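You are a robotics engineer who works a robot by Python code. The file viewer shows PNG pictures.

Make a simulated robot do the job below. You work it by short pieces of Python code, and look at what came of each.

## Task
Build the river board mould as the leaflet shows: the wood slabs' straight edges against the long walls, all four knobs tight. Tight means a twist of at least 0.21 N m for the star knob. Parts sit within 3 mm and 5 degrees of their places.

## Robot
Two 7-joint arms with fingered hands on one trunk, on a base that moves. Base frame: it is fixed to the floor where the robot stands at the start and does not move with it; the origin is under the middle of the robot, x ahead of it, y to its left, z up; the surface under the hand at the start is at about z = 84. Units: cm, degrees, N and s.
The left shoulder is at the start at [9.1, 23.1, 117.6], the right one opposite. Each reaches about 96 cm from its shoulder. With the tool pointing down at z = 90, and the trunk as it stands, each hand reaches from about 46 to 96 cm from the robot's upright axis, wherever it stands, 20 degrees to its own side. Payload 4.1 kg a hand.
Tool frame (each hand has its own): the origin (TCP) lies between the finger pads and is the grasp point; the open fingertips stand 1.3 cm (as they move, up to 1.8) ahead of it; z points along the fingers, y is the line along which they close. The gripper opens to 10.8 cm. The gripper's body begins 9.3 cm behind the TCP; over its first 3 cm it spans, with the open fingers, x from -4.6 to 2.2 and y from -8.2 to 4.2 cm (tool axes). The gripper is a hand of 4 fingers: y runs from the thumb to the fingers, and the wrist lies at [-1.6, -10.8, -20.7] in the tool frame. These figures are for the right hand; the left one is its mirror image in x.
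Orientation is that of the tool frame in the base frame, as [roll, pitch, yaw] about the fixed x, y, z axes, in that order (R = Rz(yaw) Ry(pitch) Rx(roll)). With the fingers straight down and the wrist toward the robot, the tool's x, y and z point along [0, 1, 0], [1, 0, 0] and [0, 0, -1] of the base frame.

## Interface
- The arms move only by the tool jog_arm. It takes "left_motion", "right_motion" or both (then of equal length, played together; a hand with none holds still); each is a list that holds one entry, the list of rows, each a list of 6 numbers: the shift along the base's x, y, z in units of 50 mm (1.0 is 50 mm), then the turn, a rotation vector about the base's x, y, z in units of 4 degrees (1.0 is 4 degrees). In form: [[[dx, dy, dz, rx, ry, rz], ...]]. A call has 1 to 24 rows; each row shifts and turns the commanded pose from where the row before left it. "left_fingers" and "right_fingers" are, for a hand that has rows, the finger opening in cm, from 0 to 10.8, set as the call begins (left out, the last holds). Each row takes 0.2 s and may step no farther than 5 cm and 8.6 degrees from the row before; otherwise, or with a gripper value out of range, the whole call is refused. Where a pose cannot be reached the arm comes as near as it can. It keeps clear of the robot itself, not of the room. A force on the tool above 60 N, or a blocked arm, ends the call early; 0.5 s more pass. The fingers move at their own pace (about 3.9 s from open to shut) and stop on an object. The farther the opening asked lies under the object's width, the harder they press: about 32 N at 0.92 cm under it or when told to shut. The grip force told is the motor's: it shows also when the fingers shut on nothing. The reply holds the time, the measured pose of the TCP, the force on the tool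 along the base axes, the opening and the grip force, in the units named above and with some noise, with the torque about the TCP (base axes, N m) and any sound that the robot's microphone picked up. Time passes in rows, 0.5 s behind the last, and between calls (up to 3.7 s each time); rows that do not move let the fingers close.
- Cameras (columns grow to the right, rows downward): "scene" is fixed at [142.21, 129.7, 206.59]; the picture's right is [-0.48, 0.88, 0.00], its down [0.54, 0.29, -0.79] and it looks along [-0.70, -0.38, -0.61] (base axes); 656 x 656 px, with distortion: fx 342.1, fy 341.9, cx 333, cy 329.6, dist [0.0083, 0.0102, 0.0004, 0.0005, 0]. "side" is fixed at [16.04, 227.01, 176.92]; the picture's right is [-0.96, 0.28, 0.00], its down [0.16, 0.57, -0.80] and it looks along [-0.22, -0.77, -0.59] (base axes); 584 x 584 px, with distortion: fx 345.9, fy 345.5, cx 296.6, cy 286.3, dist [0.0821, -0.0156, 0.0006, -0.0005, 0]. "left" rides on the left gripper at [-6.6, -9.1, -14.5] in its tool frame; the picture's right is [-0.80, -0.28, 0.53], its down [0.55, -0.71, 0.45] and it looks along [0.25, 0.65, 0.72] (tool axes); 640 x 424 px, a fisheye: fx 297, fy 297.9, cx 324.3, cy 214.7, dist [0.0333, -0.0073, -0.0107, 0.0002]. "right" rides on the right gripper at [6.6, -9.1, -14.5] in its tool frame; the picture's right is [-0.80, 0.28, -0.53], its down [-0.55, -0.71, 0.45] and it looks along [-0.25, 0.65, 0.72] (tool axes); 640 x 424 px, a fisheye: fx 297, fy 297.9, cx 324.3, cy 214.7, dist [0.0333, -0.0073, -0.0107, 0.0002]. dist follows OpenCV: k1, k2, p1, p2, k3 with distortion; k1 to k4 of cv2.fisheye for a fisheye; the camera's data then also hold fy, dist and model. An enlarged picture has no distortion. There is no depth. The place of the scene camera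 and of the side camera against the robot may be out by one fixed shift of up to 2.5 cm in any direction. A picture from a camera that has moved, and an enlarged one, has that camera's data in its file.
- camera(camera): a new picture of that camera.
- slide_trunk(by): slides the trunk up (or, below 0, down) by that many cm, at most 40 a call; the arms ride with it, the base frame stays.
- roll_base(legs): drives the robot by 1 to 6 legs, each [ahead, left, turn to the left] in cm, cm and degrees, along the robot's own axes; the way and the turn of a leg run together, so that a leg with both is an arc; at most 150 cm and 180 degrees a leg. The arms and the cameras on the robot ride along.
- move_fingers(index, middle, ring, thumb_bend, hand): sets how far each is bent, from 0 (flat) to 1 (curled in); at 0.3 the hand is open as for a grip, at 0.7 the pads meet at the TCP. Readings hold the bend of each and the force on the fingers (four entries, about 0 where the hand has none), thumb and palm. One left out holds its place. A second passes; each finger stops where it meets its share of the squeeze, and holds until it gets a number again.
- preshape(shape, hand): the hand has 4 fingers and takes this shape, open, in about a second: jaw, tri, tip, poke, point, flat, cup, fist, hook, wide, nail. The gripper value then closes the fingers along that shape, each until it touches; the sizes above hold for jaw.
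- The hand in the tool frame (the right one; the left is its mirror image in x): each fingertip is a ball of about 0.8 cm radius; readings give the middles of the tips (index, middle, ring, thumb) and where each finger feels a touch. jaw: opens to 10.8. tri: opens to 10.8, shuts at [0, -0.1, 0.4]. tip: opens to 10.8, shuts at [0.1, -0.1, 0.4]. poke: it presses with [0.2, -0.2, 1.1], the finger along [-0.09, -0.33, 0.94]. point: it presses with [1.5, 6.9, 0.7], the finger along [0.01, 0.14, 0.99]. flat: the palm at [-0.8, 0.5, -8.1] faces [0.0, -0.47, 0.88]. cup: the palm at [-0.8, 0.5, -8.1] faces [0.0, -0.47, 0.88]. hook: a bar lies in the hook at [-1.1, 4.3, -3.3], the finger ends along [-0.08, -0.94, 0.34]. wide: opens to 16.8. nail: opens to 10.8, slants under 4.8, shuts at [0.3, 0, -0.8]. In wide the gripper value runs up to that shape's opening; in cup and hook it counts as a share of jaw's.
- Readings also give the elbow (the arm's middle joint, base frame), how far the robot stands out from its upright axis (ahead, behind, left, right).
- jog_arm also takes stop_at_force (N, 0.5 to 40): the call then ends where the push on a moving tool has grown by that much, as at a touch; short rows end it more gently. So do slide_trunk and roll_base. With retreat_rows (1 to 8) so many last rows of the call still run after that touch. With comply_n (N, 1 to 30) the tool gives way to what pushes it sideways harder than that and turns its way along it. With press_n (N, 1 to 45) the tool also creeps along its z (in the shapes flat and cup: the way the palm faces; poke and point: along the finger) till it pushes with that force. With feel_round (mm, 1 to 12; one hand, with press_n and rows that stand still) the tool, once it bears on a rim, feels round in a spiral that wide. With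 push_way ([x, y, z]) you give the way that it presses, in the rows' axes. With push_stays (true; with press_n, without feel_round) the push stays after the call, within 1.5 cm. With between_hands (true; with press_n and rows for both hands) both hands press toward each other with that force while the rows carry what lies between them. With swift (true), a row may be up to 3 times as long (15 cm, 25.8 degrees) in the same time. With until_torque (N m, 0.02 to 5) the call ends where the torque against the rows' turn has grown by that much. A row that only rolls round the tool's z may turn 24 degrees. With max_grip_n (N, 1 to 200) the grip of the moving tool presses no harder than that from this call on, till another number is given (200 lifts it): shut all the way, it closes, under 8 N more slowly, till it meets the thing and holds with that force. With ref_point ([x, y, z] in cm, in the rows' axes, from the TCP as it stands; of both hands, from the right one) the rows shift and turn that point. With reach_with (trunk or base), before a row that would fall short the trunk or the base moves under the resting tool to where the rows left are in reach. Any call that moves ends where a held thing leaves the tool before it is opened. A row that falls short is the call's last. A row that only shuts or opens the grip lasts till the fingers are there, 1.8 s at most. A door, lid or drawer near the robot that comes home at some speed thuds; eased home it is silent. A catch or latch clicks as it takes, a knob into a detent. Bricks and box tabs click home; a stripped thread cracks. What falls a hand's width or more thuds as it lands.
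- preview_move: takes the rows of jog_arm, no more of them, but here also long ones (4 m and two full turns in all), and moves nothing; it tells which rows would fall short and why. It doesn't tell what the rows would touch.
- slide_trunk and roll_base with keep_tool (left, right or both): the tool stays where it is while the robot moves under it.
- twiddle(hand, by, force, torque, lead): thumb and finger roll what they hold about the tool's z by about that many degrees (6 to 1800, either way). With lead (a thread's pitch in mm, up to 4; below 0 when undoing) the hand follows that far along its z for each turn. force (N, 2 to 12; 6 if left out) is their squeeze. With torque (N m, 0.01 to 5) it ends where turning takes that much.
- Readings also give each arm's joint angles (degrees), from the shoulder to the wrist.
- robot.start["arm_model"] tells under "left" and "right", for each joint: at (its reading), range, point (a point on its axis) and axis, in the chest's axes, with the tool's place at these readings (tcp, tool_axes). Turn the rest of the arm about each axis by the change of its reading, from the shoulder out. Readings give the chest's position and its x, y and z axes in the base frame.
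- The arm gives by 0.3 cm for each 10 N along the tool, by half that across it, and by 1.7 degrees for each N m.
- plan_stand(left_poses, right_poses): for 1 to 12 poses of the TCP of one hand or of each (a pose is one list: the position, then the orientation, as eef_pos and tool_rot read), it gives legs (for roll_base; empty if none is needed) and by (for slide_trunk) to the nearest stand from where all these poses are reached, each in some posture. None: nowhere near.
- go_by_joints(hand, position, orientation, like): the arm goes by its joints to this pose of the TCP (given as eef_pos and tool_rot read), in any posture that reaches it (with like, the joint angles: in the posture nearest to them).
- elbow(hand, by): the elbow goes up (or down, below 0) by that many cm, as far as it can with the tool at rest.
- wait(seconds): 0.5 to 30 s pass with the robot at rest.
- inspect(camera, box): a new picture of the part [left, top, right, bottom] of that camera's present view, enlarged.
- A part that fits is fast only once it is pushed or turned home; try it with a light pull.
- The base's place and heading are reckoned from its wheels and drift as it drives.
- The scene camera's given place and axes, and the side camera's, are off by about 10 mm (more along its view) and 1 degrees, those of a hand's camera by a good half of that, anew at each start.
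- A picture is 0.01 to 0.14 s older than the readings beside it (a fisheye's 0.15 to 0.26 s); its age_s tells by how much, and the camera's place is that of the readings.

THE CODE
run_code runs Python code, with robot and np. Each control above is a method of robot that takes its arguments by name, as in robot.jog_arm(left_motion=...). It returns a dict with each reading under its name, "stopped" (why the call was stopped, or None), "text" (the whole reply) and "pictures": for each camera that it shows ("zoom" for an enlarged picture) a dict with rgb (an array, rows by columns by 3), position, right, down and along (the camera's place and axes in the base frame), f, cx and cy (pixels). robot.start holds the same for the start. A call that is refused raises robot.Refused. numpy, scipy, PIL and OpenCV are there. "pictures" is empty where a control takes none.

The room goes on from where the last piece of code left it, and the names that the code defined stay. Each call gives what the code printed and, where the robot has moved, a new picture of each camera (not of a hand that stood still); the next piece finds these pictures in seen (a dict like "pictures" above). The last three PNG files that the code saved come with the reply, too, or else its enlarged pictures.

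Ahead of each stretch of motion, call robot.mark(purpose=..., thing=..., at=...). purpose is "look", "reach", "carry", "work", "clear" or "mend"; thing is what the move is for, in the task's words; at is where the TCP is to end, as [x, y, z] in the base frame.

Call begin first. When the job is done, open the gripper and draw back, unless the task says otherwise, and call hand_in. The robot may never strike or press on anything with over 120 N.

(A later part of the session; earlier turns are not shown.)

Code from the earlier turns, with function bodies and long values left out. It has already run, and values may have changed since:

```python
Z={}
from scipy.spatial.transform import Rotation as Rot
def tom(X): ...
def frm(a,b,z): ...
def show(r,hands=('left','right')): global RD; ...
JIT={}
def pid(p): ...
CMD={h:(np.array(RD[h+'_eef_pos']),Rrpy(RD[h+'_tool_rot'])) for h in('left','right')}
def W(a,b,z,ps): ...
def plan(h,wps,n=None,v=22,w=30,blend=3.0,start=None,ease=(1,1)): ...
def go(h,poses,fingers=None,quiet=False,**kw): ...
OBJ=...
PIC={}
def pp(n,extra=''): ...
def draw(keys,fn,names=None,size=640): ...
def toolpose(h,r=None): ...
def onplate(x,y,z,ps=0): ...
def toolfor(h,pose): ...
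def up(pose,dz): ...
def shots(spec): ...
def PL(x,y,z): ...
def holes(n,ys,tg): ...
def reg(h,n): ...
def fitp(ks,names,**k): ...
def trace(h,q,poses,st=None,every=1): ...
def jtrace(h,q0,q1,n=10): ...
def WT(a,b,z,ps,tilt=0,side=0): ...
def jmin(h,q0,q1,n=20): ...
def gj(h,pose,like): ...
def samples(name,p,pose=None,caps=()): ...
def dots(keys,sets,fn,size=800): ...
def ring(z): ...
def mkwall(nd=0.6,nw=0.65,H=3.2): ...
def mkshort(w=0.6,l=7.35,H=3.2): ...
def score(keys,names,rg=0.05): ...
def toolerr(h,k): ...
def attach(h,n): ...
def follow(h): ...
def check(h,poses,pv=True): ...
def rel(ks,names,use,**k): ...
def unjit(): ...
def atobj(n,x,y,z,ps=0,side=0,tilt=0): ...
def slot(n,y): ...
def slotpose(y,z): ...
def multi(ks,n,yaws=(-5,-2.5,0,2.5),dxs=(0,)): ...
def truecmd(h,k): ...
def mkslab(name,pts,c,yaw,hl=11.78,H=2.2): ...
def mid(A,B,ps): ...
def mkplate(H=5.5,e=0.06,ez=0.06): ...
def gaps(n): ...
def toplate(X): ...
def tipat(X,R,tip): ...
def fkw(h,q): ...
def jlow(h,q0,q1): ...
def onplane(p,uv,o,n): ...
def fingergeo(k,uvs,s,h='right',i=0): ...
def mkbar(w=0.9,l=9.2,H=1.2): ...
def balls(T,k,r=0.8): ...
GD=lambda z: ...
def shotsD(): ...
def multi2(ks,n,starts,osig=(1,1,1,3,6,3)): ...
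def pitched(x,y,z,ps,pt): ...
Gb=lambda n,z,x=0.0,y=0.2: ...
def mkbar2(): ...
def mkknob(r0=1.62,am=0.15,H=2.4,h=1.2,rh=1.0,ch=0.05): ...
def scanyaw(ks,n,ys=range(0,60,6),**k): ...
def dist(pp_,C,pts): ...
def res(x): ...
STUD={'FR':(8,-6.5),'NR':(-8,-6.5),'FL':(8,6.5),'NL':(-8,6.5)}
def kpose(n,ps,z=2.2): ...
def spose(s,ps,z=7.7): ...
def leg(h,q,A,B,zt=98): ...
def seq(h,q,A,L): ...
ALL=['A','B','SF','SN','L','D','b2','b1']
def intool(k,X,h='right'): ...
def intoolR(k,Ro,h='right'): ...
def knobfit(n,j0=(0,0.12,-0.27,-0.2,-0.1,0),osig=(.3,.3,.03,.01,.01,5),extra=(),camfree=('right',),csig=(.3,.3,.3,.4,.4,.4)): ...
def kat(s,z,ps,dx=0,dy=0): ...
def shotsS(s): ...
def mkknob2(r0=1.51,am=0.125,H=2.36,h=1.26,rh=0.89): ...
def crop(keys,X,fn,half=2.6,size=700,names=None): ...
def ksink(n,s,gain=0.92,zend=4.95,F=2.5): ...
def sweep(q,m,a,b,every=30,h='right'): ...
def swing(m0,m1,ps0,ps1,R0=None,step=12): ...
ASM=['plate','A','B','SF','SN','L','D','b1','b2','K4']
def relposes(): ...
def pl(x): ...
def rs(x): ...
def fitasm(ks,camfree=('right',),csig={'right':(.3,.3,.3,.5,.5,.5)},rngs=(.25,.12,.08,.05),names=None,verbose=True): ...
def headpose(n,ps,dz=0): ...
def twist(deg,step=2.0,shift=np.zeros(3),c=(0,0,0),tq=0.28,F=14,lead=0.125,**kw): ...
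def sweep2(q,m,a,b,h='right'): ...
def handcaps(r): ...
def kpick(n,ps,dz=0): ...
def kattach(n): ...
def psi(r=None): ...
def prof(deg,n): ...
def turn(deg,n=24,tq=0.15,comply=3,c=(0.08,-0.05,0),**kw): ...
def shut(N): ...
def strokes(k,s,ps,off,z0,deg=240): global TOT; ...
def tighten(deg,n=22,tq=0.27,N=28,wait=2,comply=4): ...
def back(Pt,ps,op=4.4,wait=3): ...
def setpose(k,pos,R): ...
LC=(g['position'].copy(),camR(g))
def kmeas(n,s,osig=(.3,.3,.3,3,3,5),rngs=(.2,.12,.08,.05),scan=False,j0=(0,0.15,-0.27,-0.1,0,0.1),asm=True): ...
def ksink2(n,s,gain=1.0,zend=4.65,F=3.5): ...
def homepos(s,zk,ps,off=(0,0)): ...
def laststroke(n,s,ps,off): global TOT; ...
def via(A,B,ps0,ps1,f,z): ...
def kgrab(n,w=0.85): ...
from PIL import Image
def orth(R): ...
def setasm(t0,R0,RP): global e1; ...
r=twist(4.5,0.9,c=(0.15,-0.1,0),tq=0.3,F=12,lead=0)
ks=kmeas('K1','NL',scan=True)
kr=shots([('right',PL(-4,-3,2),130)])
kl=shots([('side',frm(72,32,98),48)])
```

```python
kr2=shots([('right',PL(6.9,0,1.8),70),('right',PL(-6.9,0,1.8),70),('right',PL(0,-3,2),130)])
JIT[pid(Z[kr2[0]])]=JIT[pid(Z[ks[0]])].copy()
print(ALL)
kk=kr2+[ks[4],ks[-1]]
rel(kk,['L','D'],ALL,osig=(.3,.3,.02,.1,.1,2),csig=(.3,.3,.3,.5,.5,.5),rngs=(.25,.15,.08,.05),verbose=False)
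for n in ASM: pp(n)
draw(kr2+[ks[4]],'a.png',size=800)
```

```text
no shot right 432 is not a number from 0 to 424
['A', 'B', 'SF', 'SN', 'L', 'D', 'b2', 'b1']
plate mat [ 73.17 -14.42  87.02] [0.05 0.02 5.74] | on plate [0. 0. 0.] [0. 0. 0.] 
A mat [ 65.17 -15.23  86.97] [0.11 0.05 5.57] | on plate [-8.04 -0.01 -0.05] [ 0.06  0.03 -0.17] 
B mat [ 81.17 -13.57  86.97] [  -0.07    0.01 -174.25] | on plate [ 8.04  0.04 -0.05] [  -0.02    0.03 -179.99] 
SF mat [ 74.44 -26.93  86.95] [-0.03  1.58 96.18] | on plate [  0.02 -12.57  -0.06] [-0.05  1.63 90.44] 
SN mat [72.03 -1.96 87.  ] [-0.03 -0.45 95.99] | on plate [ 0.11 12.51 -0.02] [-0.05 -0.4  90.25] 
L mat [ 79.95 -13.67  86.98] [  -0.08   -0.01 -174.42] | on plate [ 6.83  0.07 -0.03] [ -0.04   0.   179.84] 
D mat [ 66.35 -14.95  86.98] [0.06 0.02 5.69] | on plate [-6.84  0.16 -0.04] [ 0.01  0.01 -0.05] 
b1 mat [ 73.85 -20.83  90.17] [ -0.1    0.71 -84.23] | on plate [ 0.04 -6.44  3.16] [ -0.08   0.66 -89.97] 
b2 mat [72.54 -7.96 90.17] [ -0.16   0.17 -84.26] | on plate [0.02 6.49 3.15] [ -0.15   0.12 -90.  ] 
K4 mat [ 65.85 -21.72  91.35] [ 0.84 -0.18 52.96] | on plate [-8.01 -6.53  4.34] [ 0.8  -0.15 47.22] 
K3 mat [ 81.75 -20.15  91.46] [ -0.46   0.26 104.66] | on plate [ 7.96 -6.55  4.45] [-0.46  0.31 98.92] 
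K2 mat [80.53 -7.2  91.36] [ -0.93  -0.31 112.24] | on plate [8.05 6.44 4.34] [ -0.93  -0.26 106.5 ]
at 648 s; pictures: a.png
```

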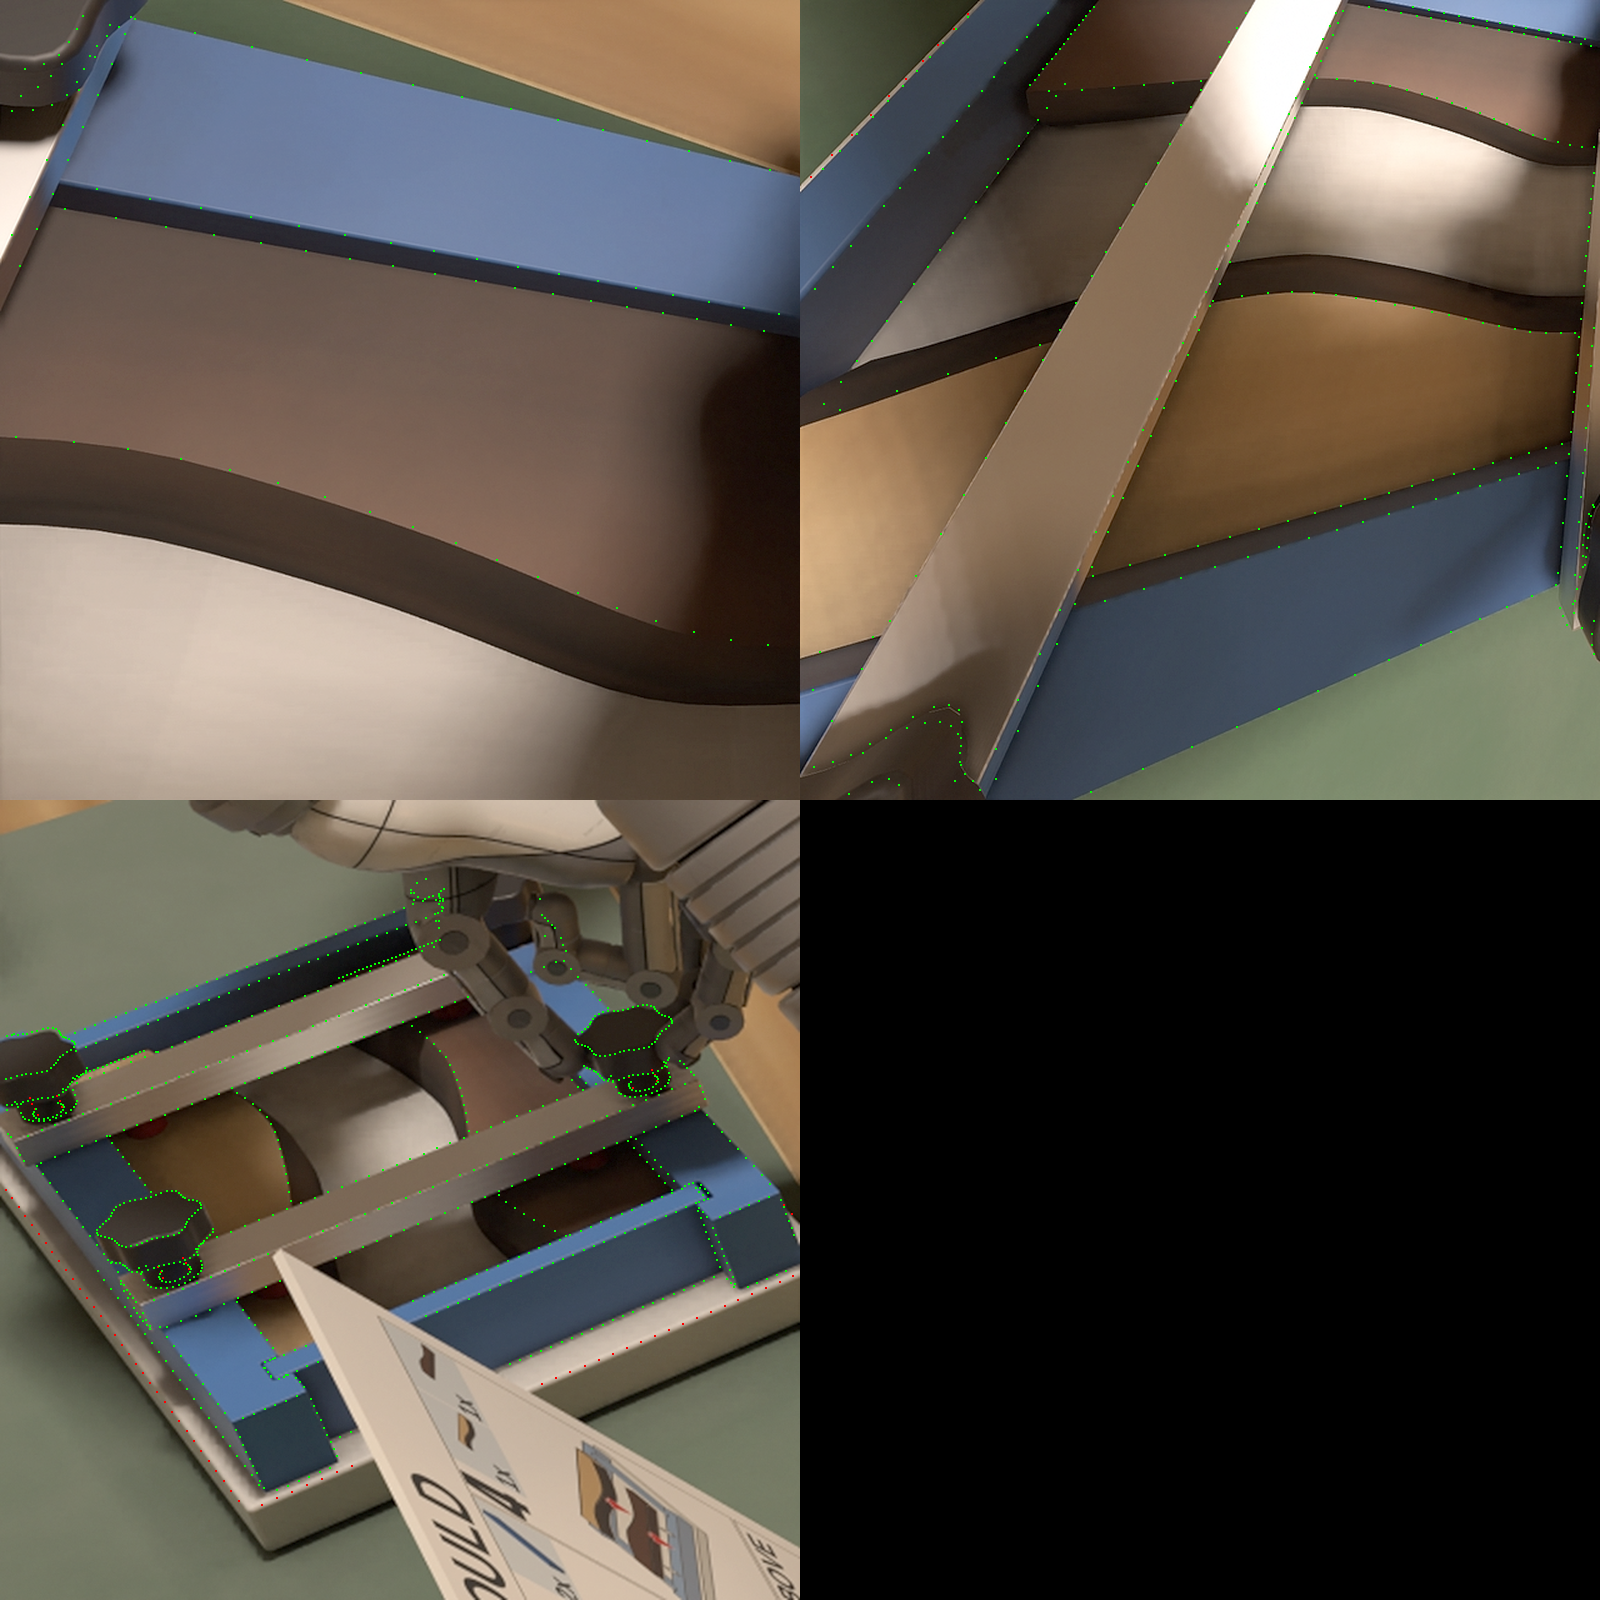

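```python
A=CMD['right']; E=W(57,-20,108,-110)
P=plan('right',[up(A,7),E],v=16,w=32,blend=2.0)
print(check('right',P))
for p,R in P[:9]: print(tom(p),round(np.degrees(Rot.from_matrix(R@A[1].T).as_rotvec()[2]),1))
```

```text
n 19 max step 3.06 cm 6.37 deg sim q [ 69.  71. -79. 125. -97. 113.   1.] clear 12.0 margin 2 err 0.01 dq 5
True
[64.42 -8.78 93.85] 0.0
[64.42 -8.78 94.88] 0.0
[64.42 -8.78 97.94] 0.0
[ 64.3   -8.97 100.53] 1.4
[ 63.79  -9.73 101.35] 7.1
[ 63.23 -10.58 101.9 ] 13.5
[ 62.67 -11.43 102.44] 19.9
[ 62.11 -12.27 102.99] 26.3
[ 61.55 -13.12 103.54] 32.6
at 648 s; pictures: scene, side
```

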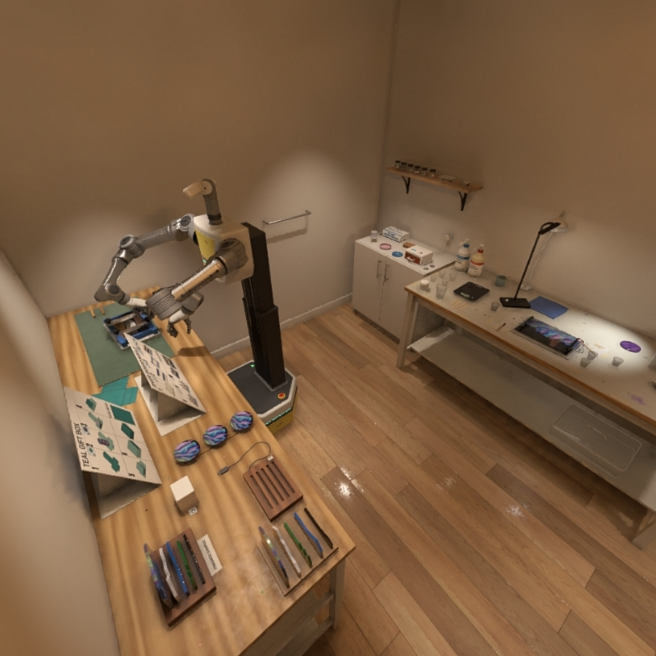

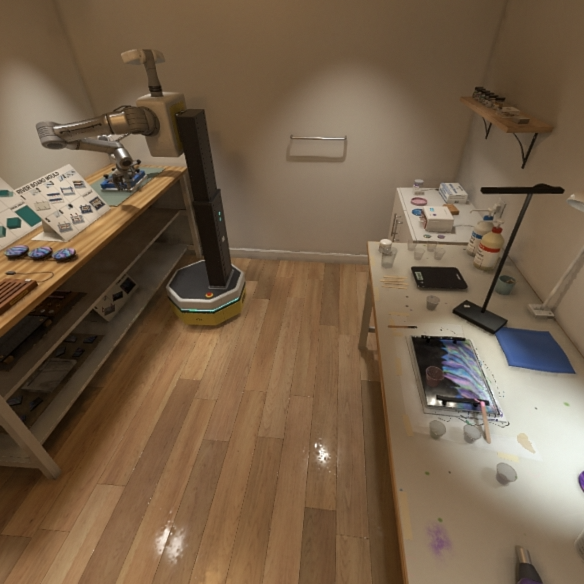

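```python
A=CMD['right']; E=(frm(57,-12,108),A[1])
P=plan('right',[up(A,6),E],v=14,w=32,blend=2.0)
if check('right',P):
    robot.mark(purpose='clear',thing='fourth star knob',at=E[0].round(2).tolist())
    r=go('right',[CMD['right']],fingers=4.7)
    if r['right_opening']>4.2 and max(r['right_finger forces'])<1:
        r=go('right',P,fingers=8); ASM.append('K1')
```

```text
n 10 max step 2.79 cm 0.00 deg sim q [ 58.  69. -69. 110. -65.  92.  66.] clear 11.3 margin 23 err 0.01 dq 5
t 649.8 stopped None
  * left_mean force : [-0.07, -0.15, -0.16]
  * right_mean force : [-0.27, 0.59, 0.23]
  * right joints allow a turn about the tool's z of : [110.0, -310.0]
  right mat [64.51 -8.79 93.55] psi 165.60 zdir [ 0.09 -0.44] F [ 0.23 -0.55 -0.3 ] T [-0.01 -0.    0.03] open 4.79 grip 0.0 [0.0, 0.0, 0.1, 0.0, 0.1, 0.0]
    tips [[0.91, 3.09, 0.36], [-0.95, 3.12, 0.33], [-2.63, -0.71, -6.03], [-0.33, -3.2, 0.29]] q [54.5, 52.3, -75.2, 85.0, -74.3, 88.4, 55.2] {'right': 18.1, 'back': 25.6, 'leaf': 27.8, 'head': 28.8, 'chest': 17.5, 'table': 15.7}
    cmd [64.42 -8.78 93.73]
t 652.1 stopped None
  * right joints allow a turn about the tool's z of : [100.0, -150.0]
  right mat [ 56.95 -12.07 107.93] psi 165.50 zdir [ 0.12 -0.34] F [ 0.69  0.94 -1.  ] T [-0.01  0.03  0.02] open 7.94 grip 0.0 [0.1, 0.0, 0.0, 0.1, 0.0, 0.1]
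    tips [[0.98, 4.69, 0.41], [-0.9, 4.74, 0.42], [-2.75, -0.67, -5.98], [-0.53, -4.85, 0.29]] q [57.9, 69.1, -68.7, 110.5, -65.6, 92.2, 67.3] {'right': 11.3, 'back': 32.2, 'leaf': 36.0, 'head': 29.3, 'chest': 18.2, 'table': 29.3}
    cmd [ 57. -12. 108.]
at 652 s; pictures: scene, right, side
```

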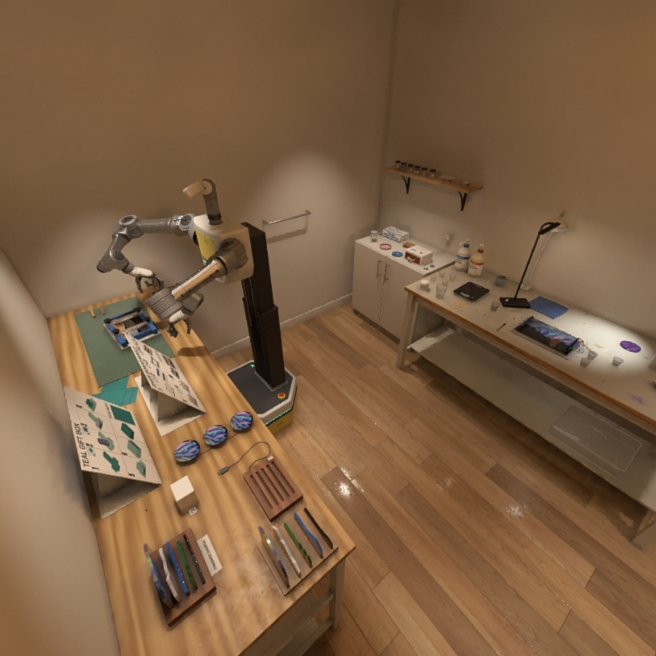

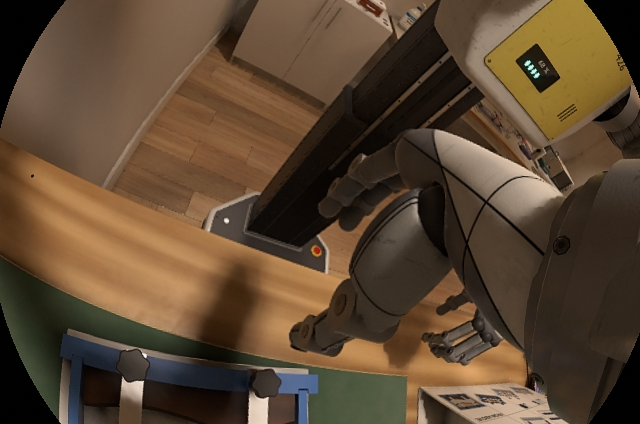

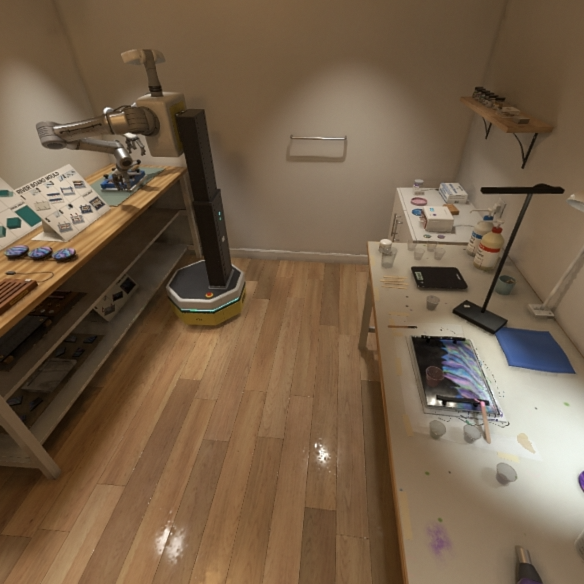

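```python
unjit()
KN={'K1':'NL','K2':'FL','K3':'FR','K4':'NR'}
kw_=shots([('scene',PL(0,0,3),30),('side',PL(0,0,3),24),('left',PL(0,1,3),90)])
kn=shots([('left',PL(*STUD[s],5.0),22) for s in KN.values()])
setpose(kw_[2],*LC); setpose(kn[0],*LC)
fitasm(kw_+kn,camfree=('left',),csig={'left':(.05,.05,.05,.1,.1,.1)})
rel(kw_+kn,list(KN),ALL,osig=(.05,.05,.3,1,1,8),csig=(.3,.3,.3,.5,.5,.5),rngs=(.2,.12,.08,.05),verbose=False)
rel(kw_+kn,['L','D'],ALL,osig=(.3,.3,.02,.1,.1,2),csig=(.3,.3,.3,.5,.5,.5),rngs=(.2,.12,.08,.05),verbose=False)
for n in ASM: pp(n)
o=Image.new('RGB',(1600,400))
for j,(k,s) in enumerate(zip(kn,KN.values())):
    crop([k],PL(*STUD[s],4.8),'t.jpg',half=3,size=400,names=[]); o.paste(Image.open('t.jpg'),(400*j,0))
o.save('a.png')
kz=shots([('scene',PL(0,10,3),85)])
draw([kw_[0],kw_[2],kw_[1],kz[0]],'b.png',size=750,names=[])
a0=robot.start['pictures']['scene']['rgb']; a1=robot.camera(camera='scene')['pictures']['scene']['rgb']
Image.fromarray(np.hstack([a0,a1]).astype('uint8')).save('c.png')
```

```text
mould moved [-0.01 -0.03] -0.04 now [ 73.15 -14.44  87.02] 5.69 score 0.763 [array([-0.03,  0.05, -0.38, -0.33,  0.2 ,  0.14])]
plate mat [ 73.15 -14.44  87.02] [0.05 0.02 5.69] | on plate [0. 0. 0.] [0. 0. 0.] 
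A mat [ 65.16 -15.25  86.97] [0.11 0.05 5.53] | on plate [-8.04 -0.01 -0.05] [ 0.06  0.03 -0.17] 
B mat [ 81.15 -13.61  86.97] [  -0.07    0.01 -174.29] | on plate [ 8.04  0.04 -0.05] [  -0.02    0.03 -179.99] 
SF mat [ 74.42 -26.95  86.95] [-0.03  1.58 96.14] | on plate [  0.02 -12.57  -0.06] [-0.05  1.63 90.44] 
SN mat [72.02 -1.99 87.  ] [-0.03 -0.45 95.94] | on plate [ 0.11 12.51 -0.02] [-0.05 -0.4  90.25] 
L mat [ 79.94 -13.71  86.99] [  -0.09    0.   -174.59] | on plate [ 6.82  0.05 -0.03] [ -0.04   0.02 179.72] 
D mat [ 66.3  -14.68  86.97] [0.1  0.03 5.74] | on plate [-6.84  0.45 -0.05] [0.05 0.02 0.04] 
b1 mat [ 73.84 -20.85  90.17] [ -0.1    0.71 -84.28] | on plate [ 0.04 -6.44  3.16] [ -0.08   0.66 -89.97] 
b2 mat [72.53 -7.99 90.17] [ -0.16   0.17 -84.3 ] | on plate [0.02 6.49 3.15] [ -0.15   0.12 -90.  ] 
K4 mat [ 65.82 -21.74  91.38] [-0.03 -0.1  55.11] | on plate [-8.02 -6.53  4.36] [-0.08 -0.07 49.42] 
K3 mat [ 81.78 -20.16  91.38] [ -0.37   0.53 105.35] | on plate [ 8.02 -6.54  4.37] [-0.38  0.58 99.66] 
K2 mat [80.51 -7.23 91.41] [ -0.55   0.23 114.72] | on plate [8.03 6.46 4.39] [ -0.55   0.28 109.02] 
K1 mat [64.55 -8.81 91.44] [-0.23 -0.52 47.31] | on plate [-8.01  6.46  4.41] [-0.28 -0.5  41.61]
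at 652 s; pictures: a.png, b.png, c.png
```

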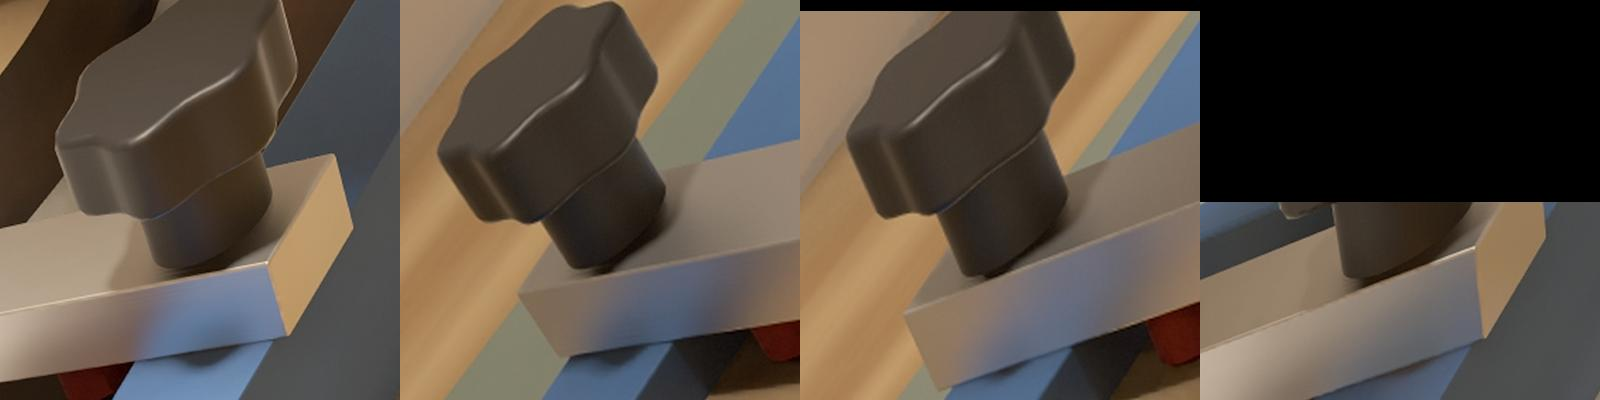

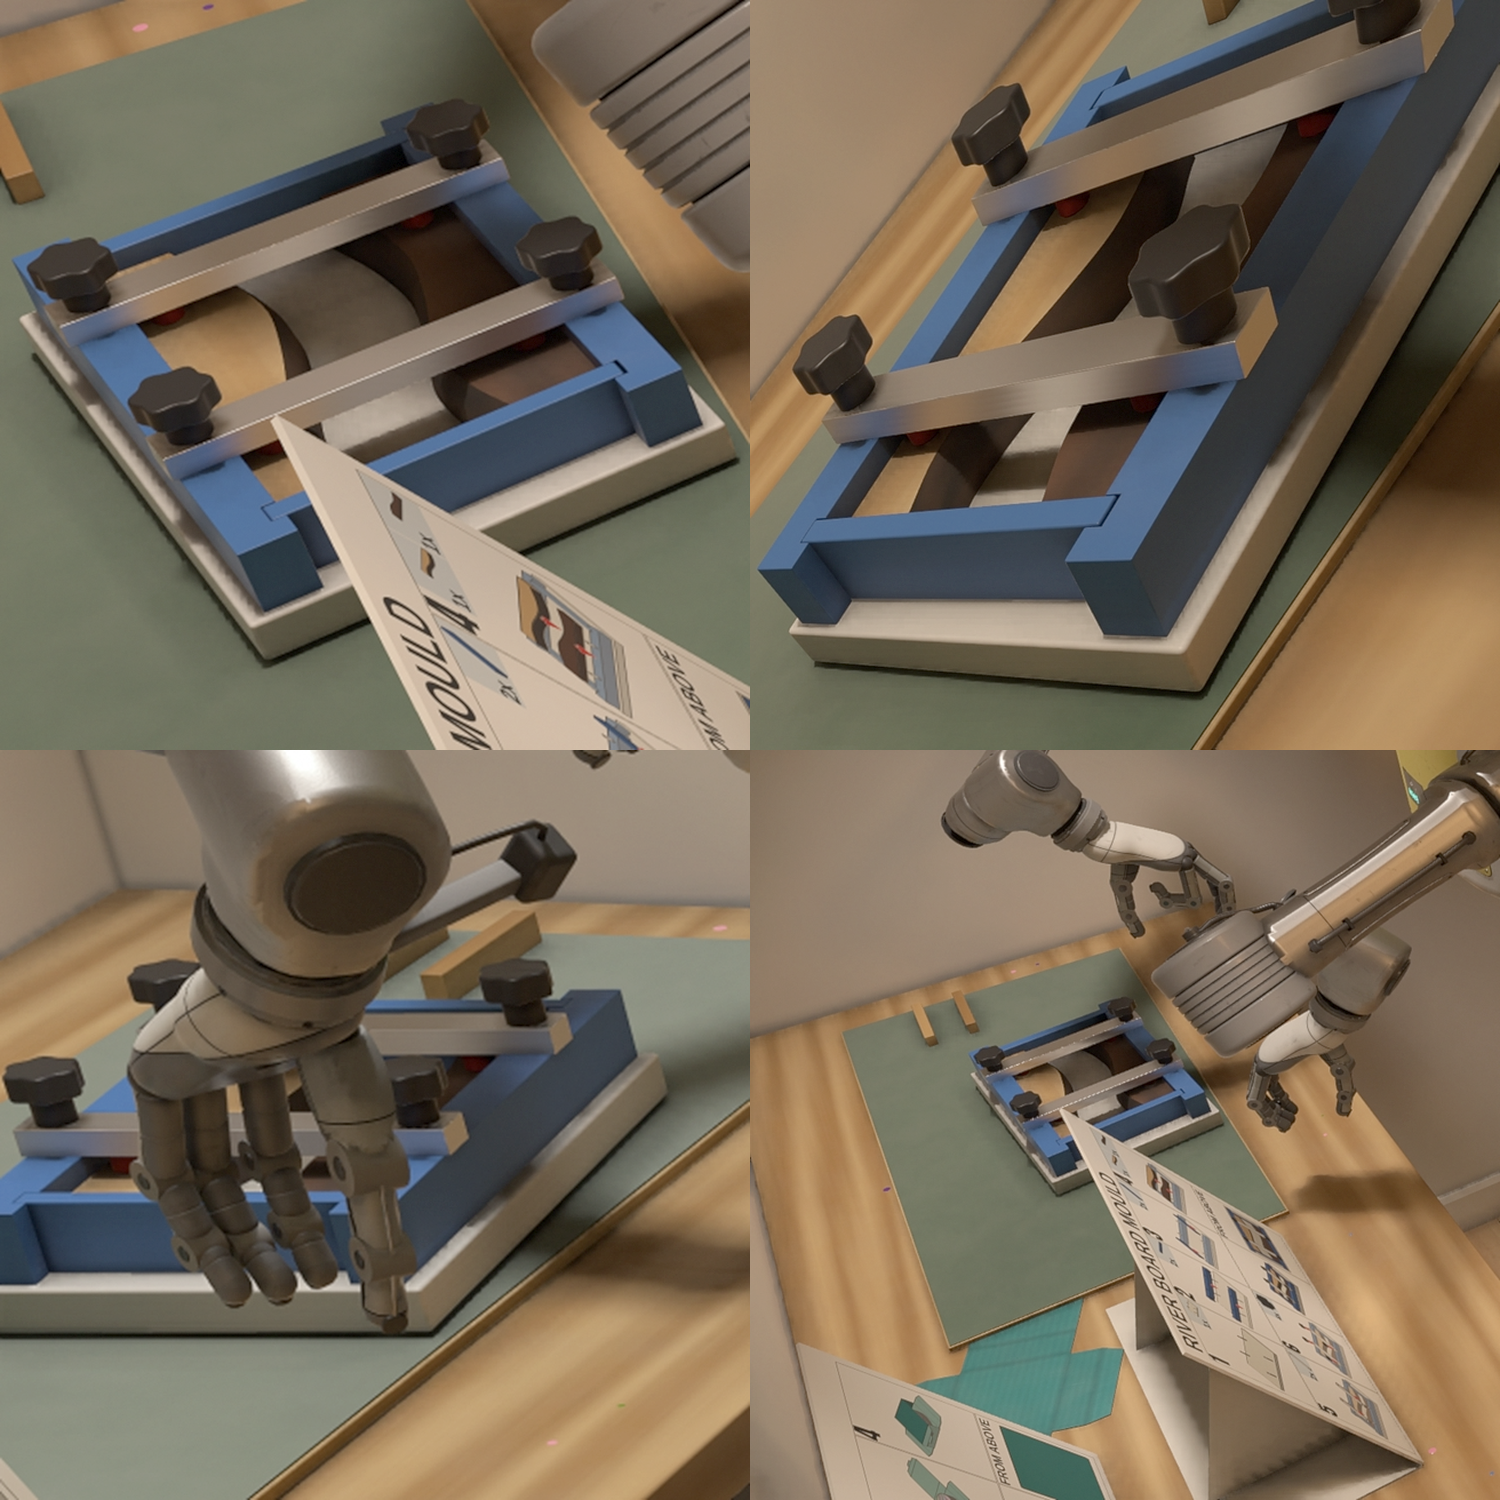

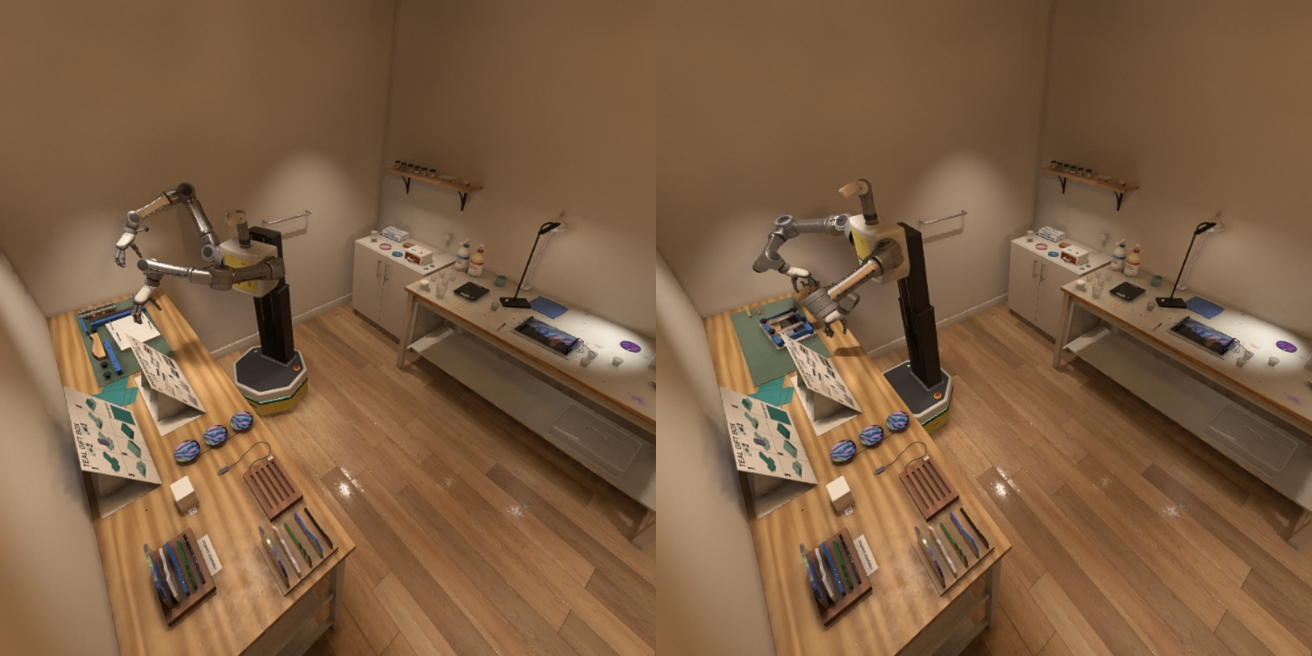

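```python
ims=[]; kq=[]
for j,box in enumerate([[50,320,150,420],[235,324,335,424],[50,144,330,424]]):
    rr=robot.inspect(camera='right',box=box); k='fin%d'%j; Z[k]=rr['pictures']['zoom']; PIC[k]=('right',RD); kq.append(k)
OBJ['D'][1]=PL(-6.84,0.1,-0.04)
JIT[pid(Z[kq[0]])]=np.array([0,0.1,-0.27,-0.3,0.1,0.1])
rel(kq,['D'],ALL,osig=(.3,.3,.02,.1,.1,2),csig=(.3,.3,.3,.5,.5,.5),rngs=(.4,.25,.12,.08,.05),verbose=False); pp('D')
draw(kq[:2],'a.png',size=800,names=[]); im=Image.open('a.png').point(lambda v:255*(v/255)**0.7); im.save('a.png')
draw(kq[:2],'b.png',size=800)
```

```text
D mat [ 66.41 -14.96  86.94] [0.   0.06 5.68] | on plate [-6.76  0.15 -0.08] [-0.05  0.05 -0.02]
at 652 s; pictures: a.png, b.png
```

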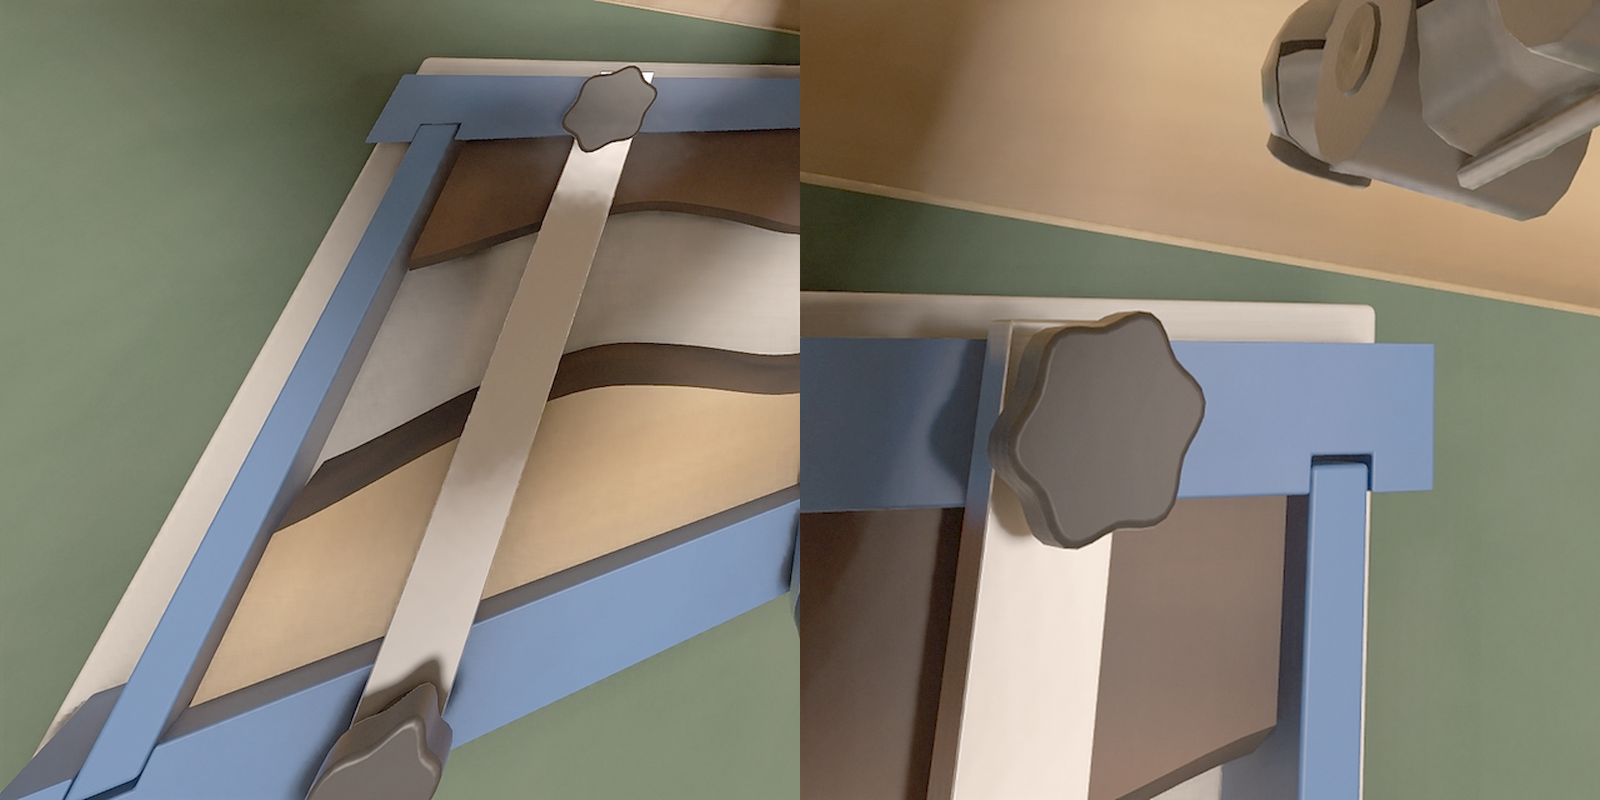

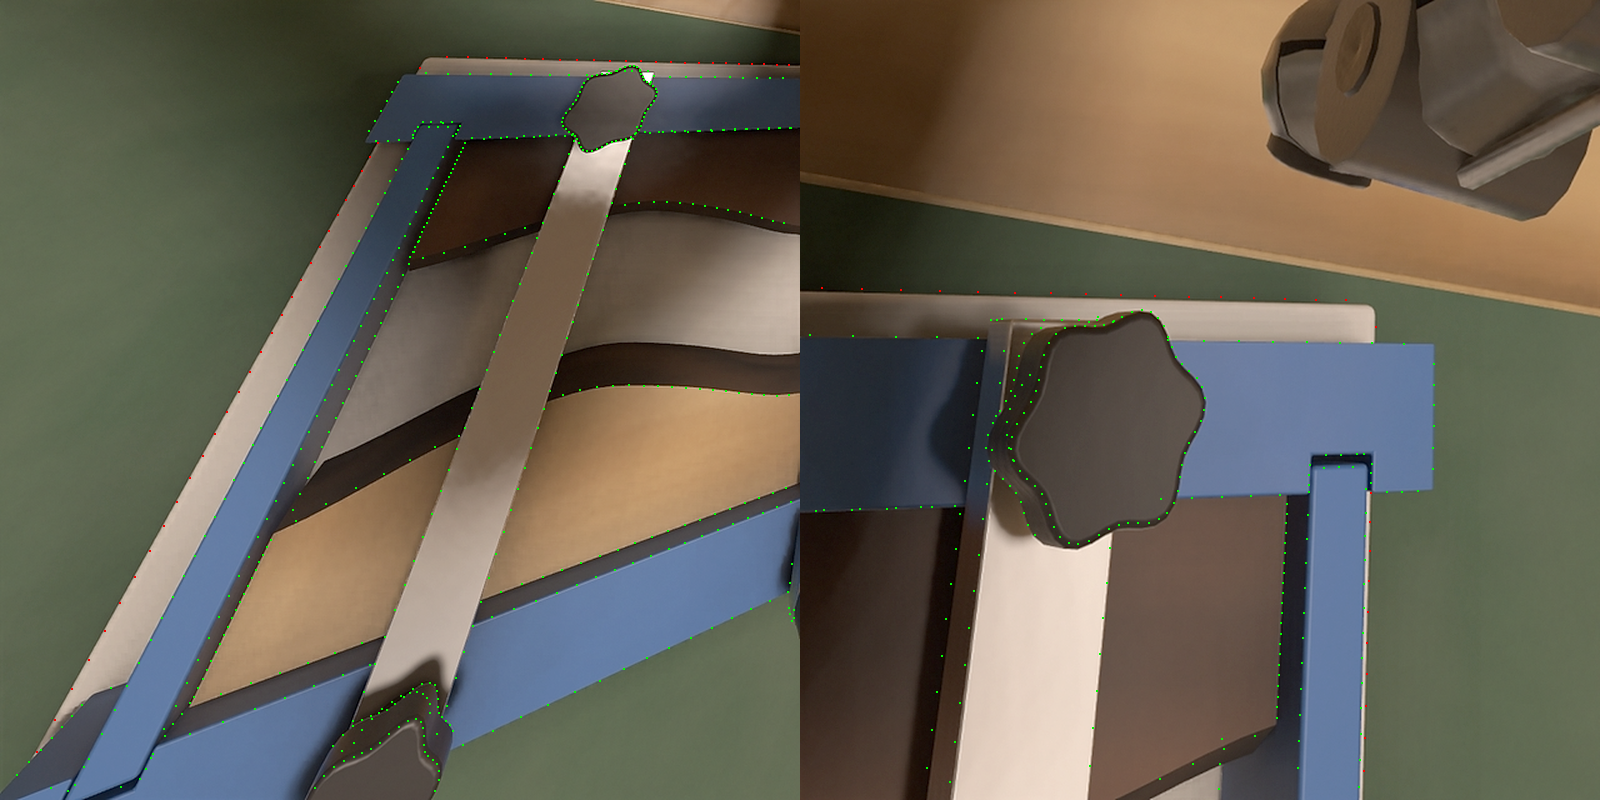

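Request:
hand_in()

```text
Handed in.
```

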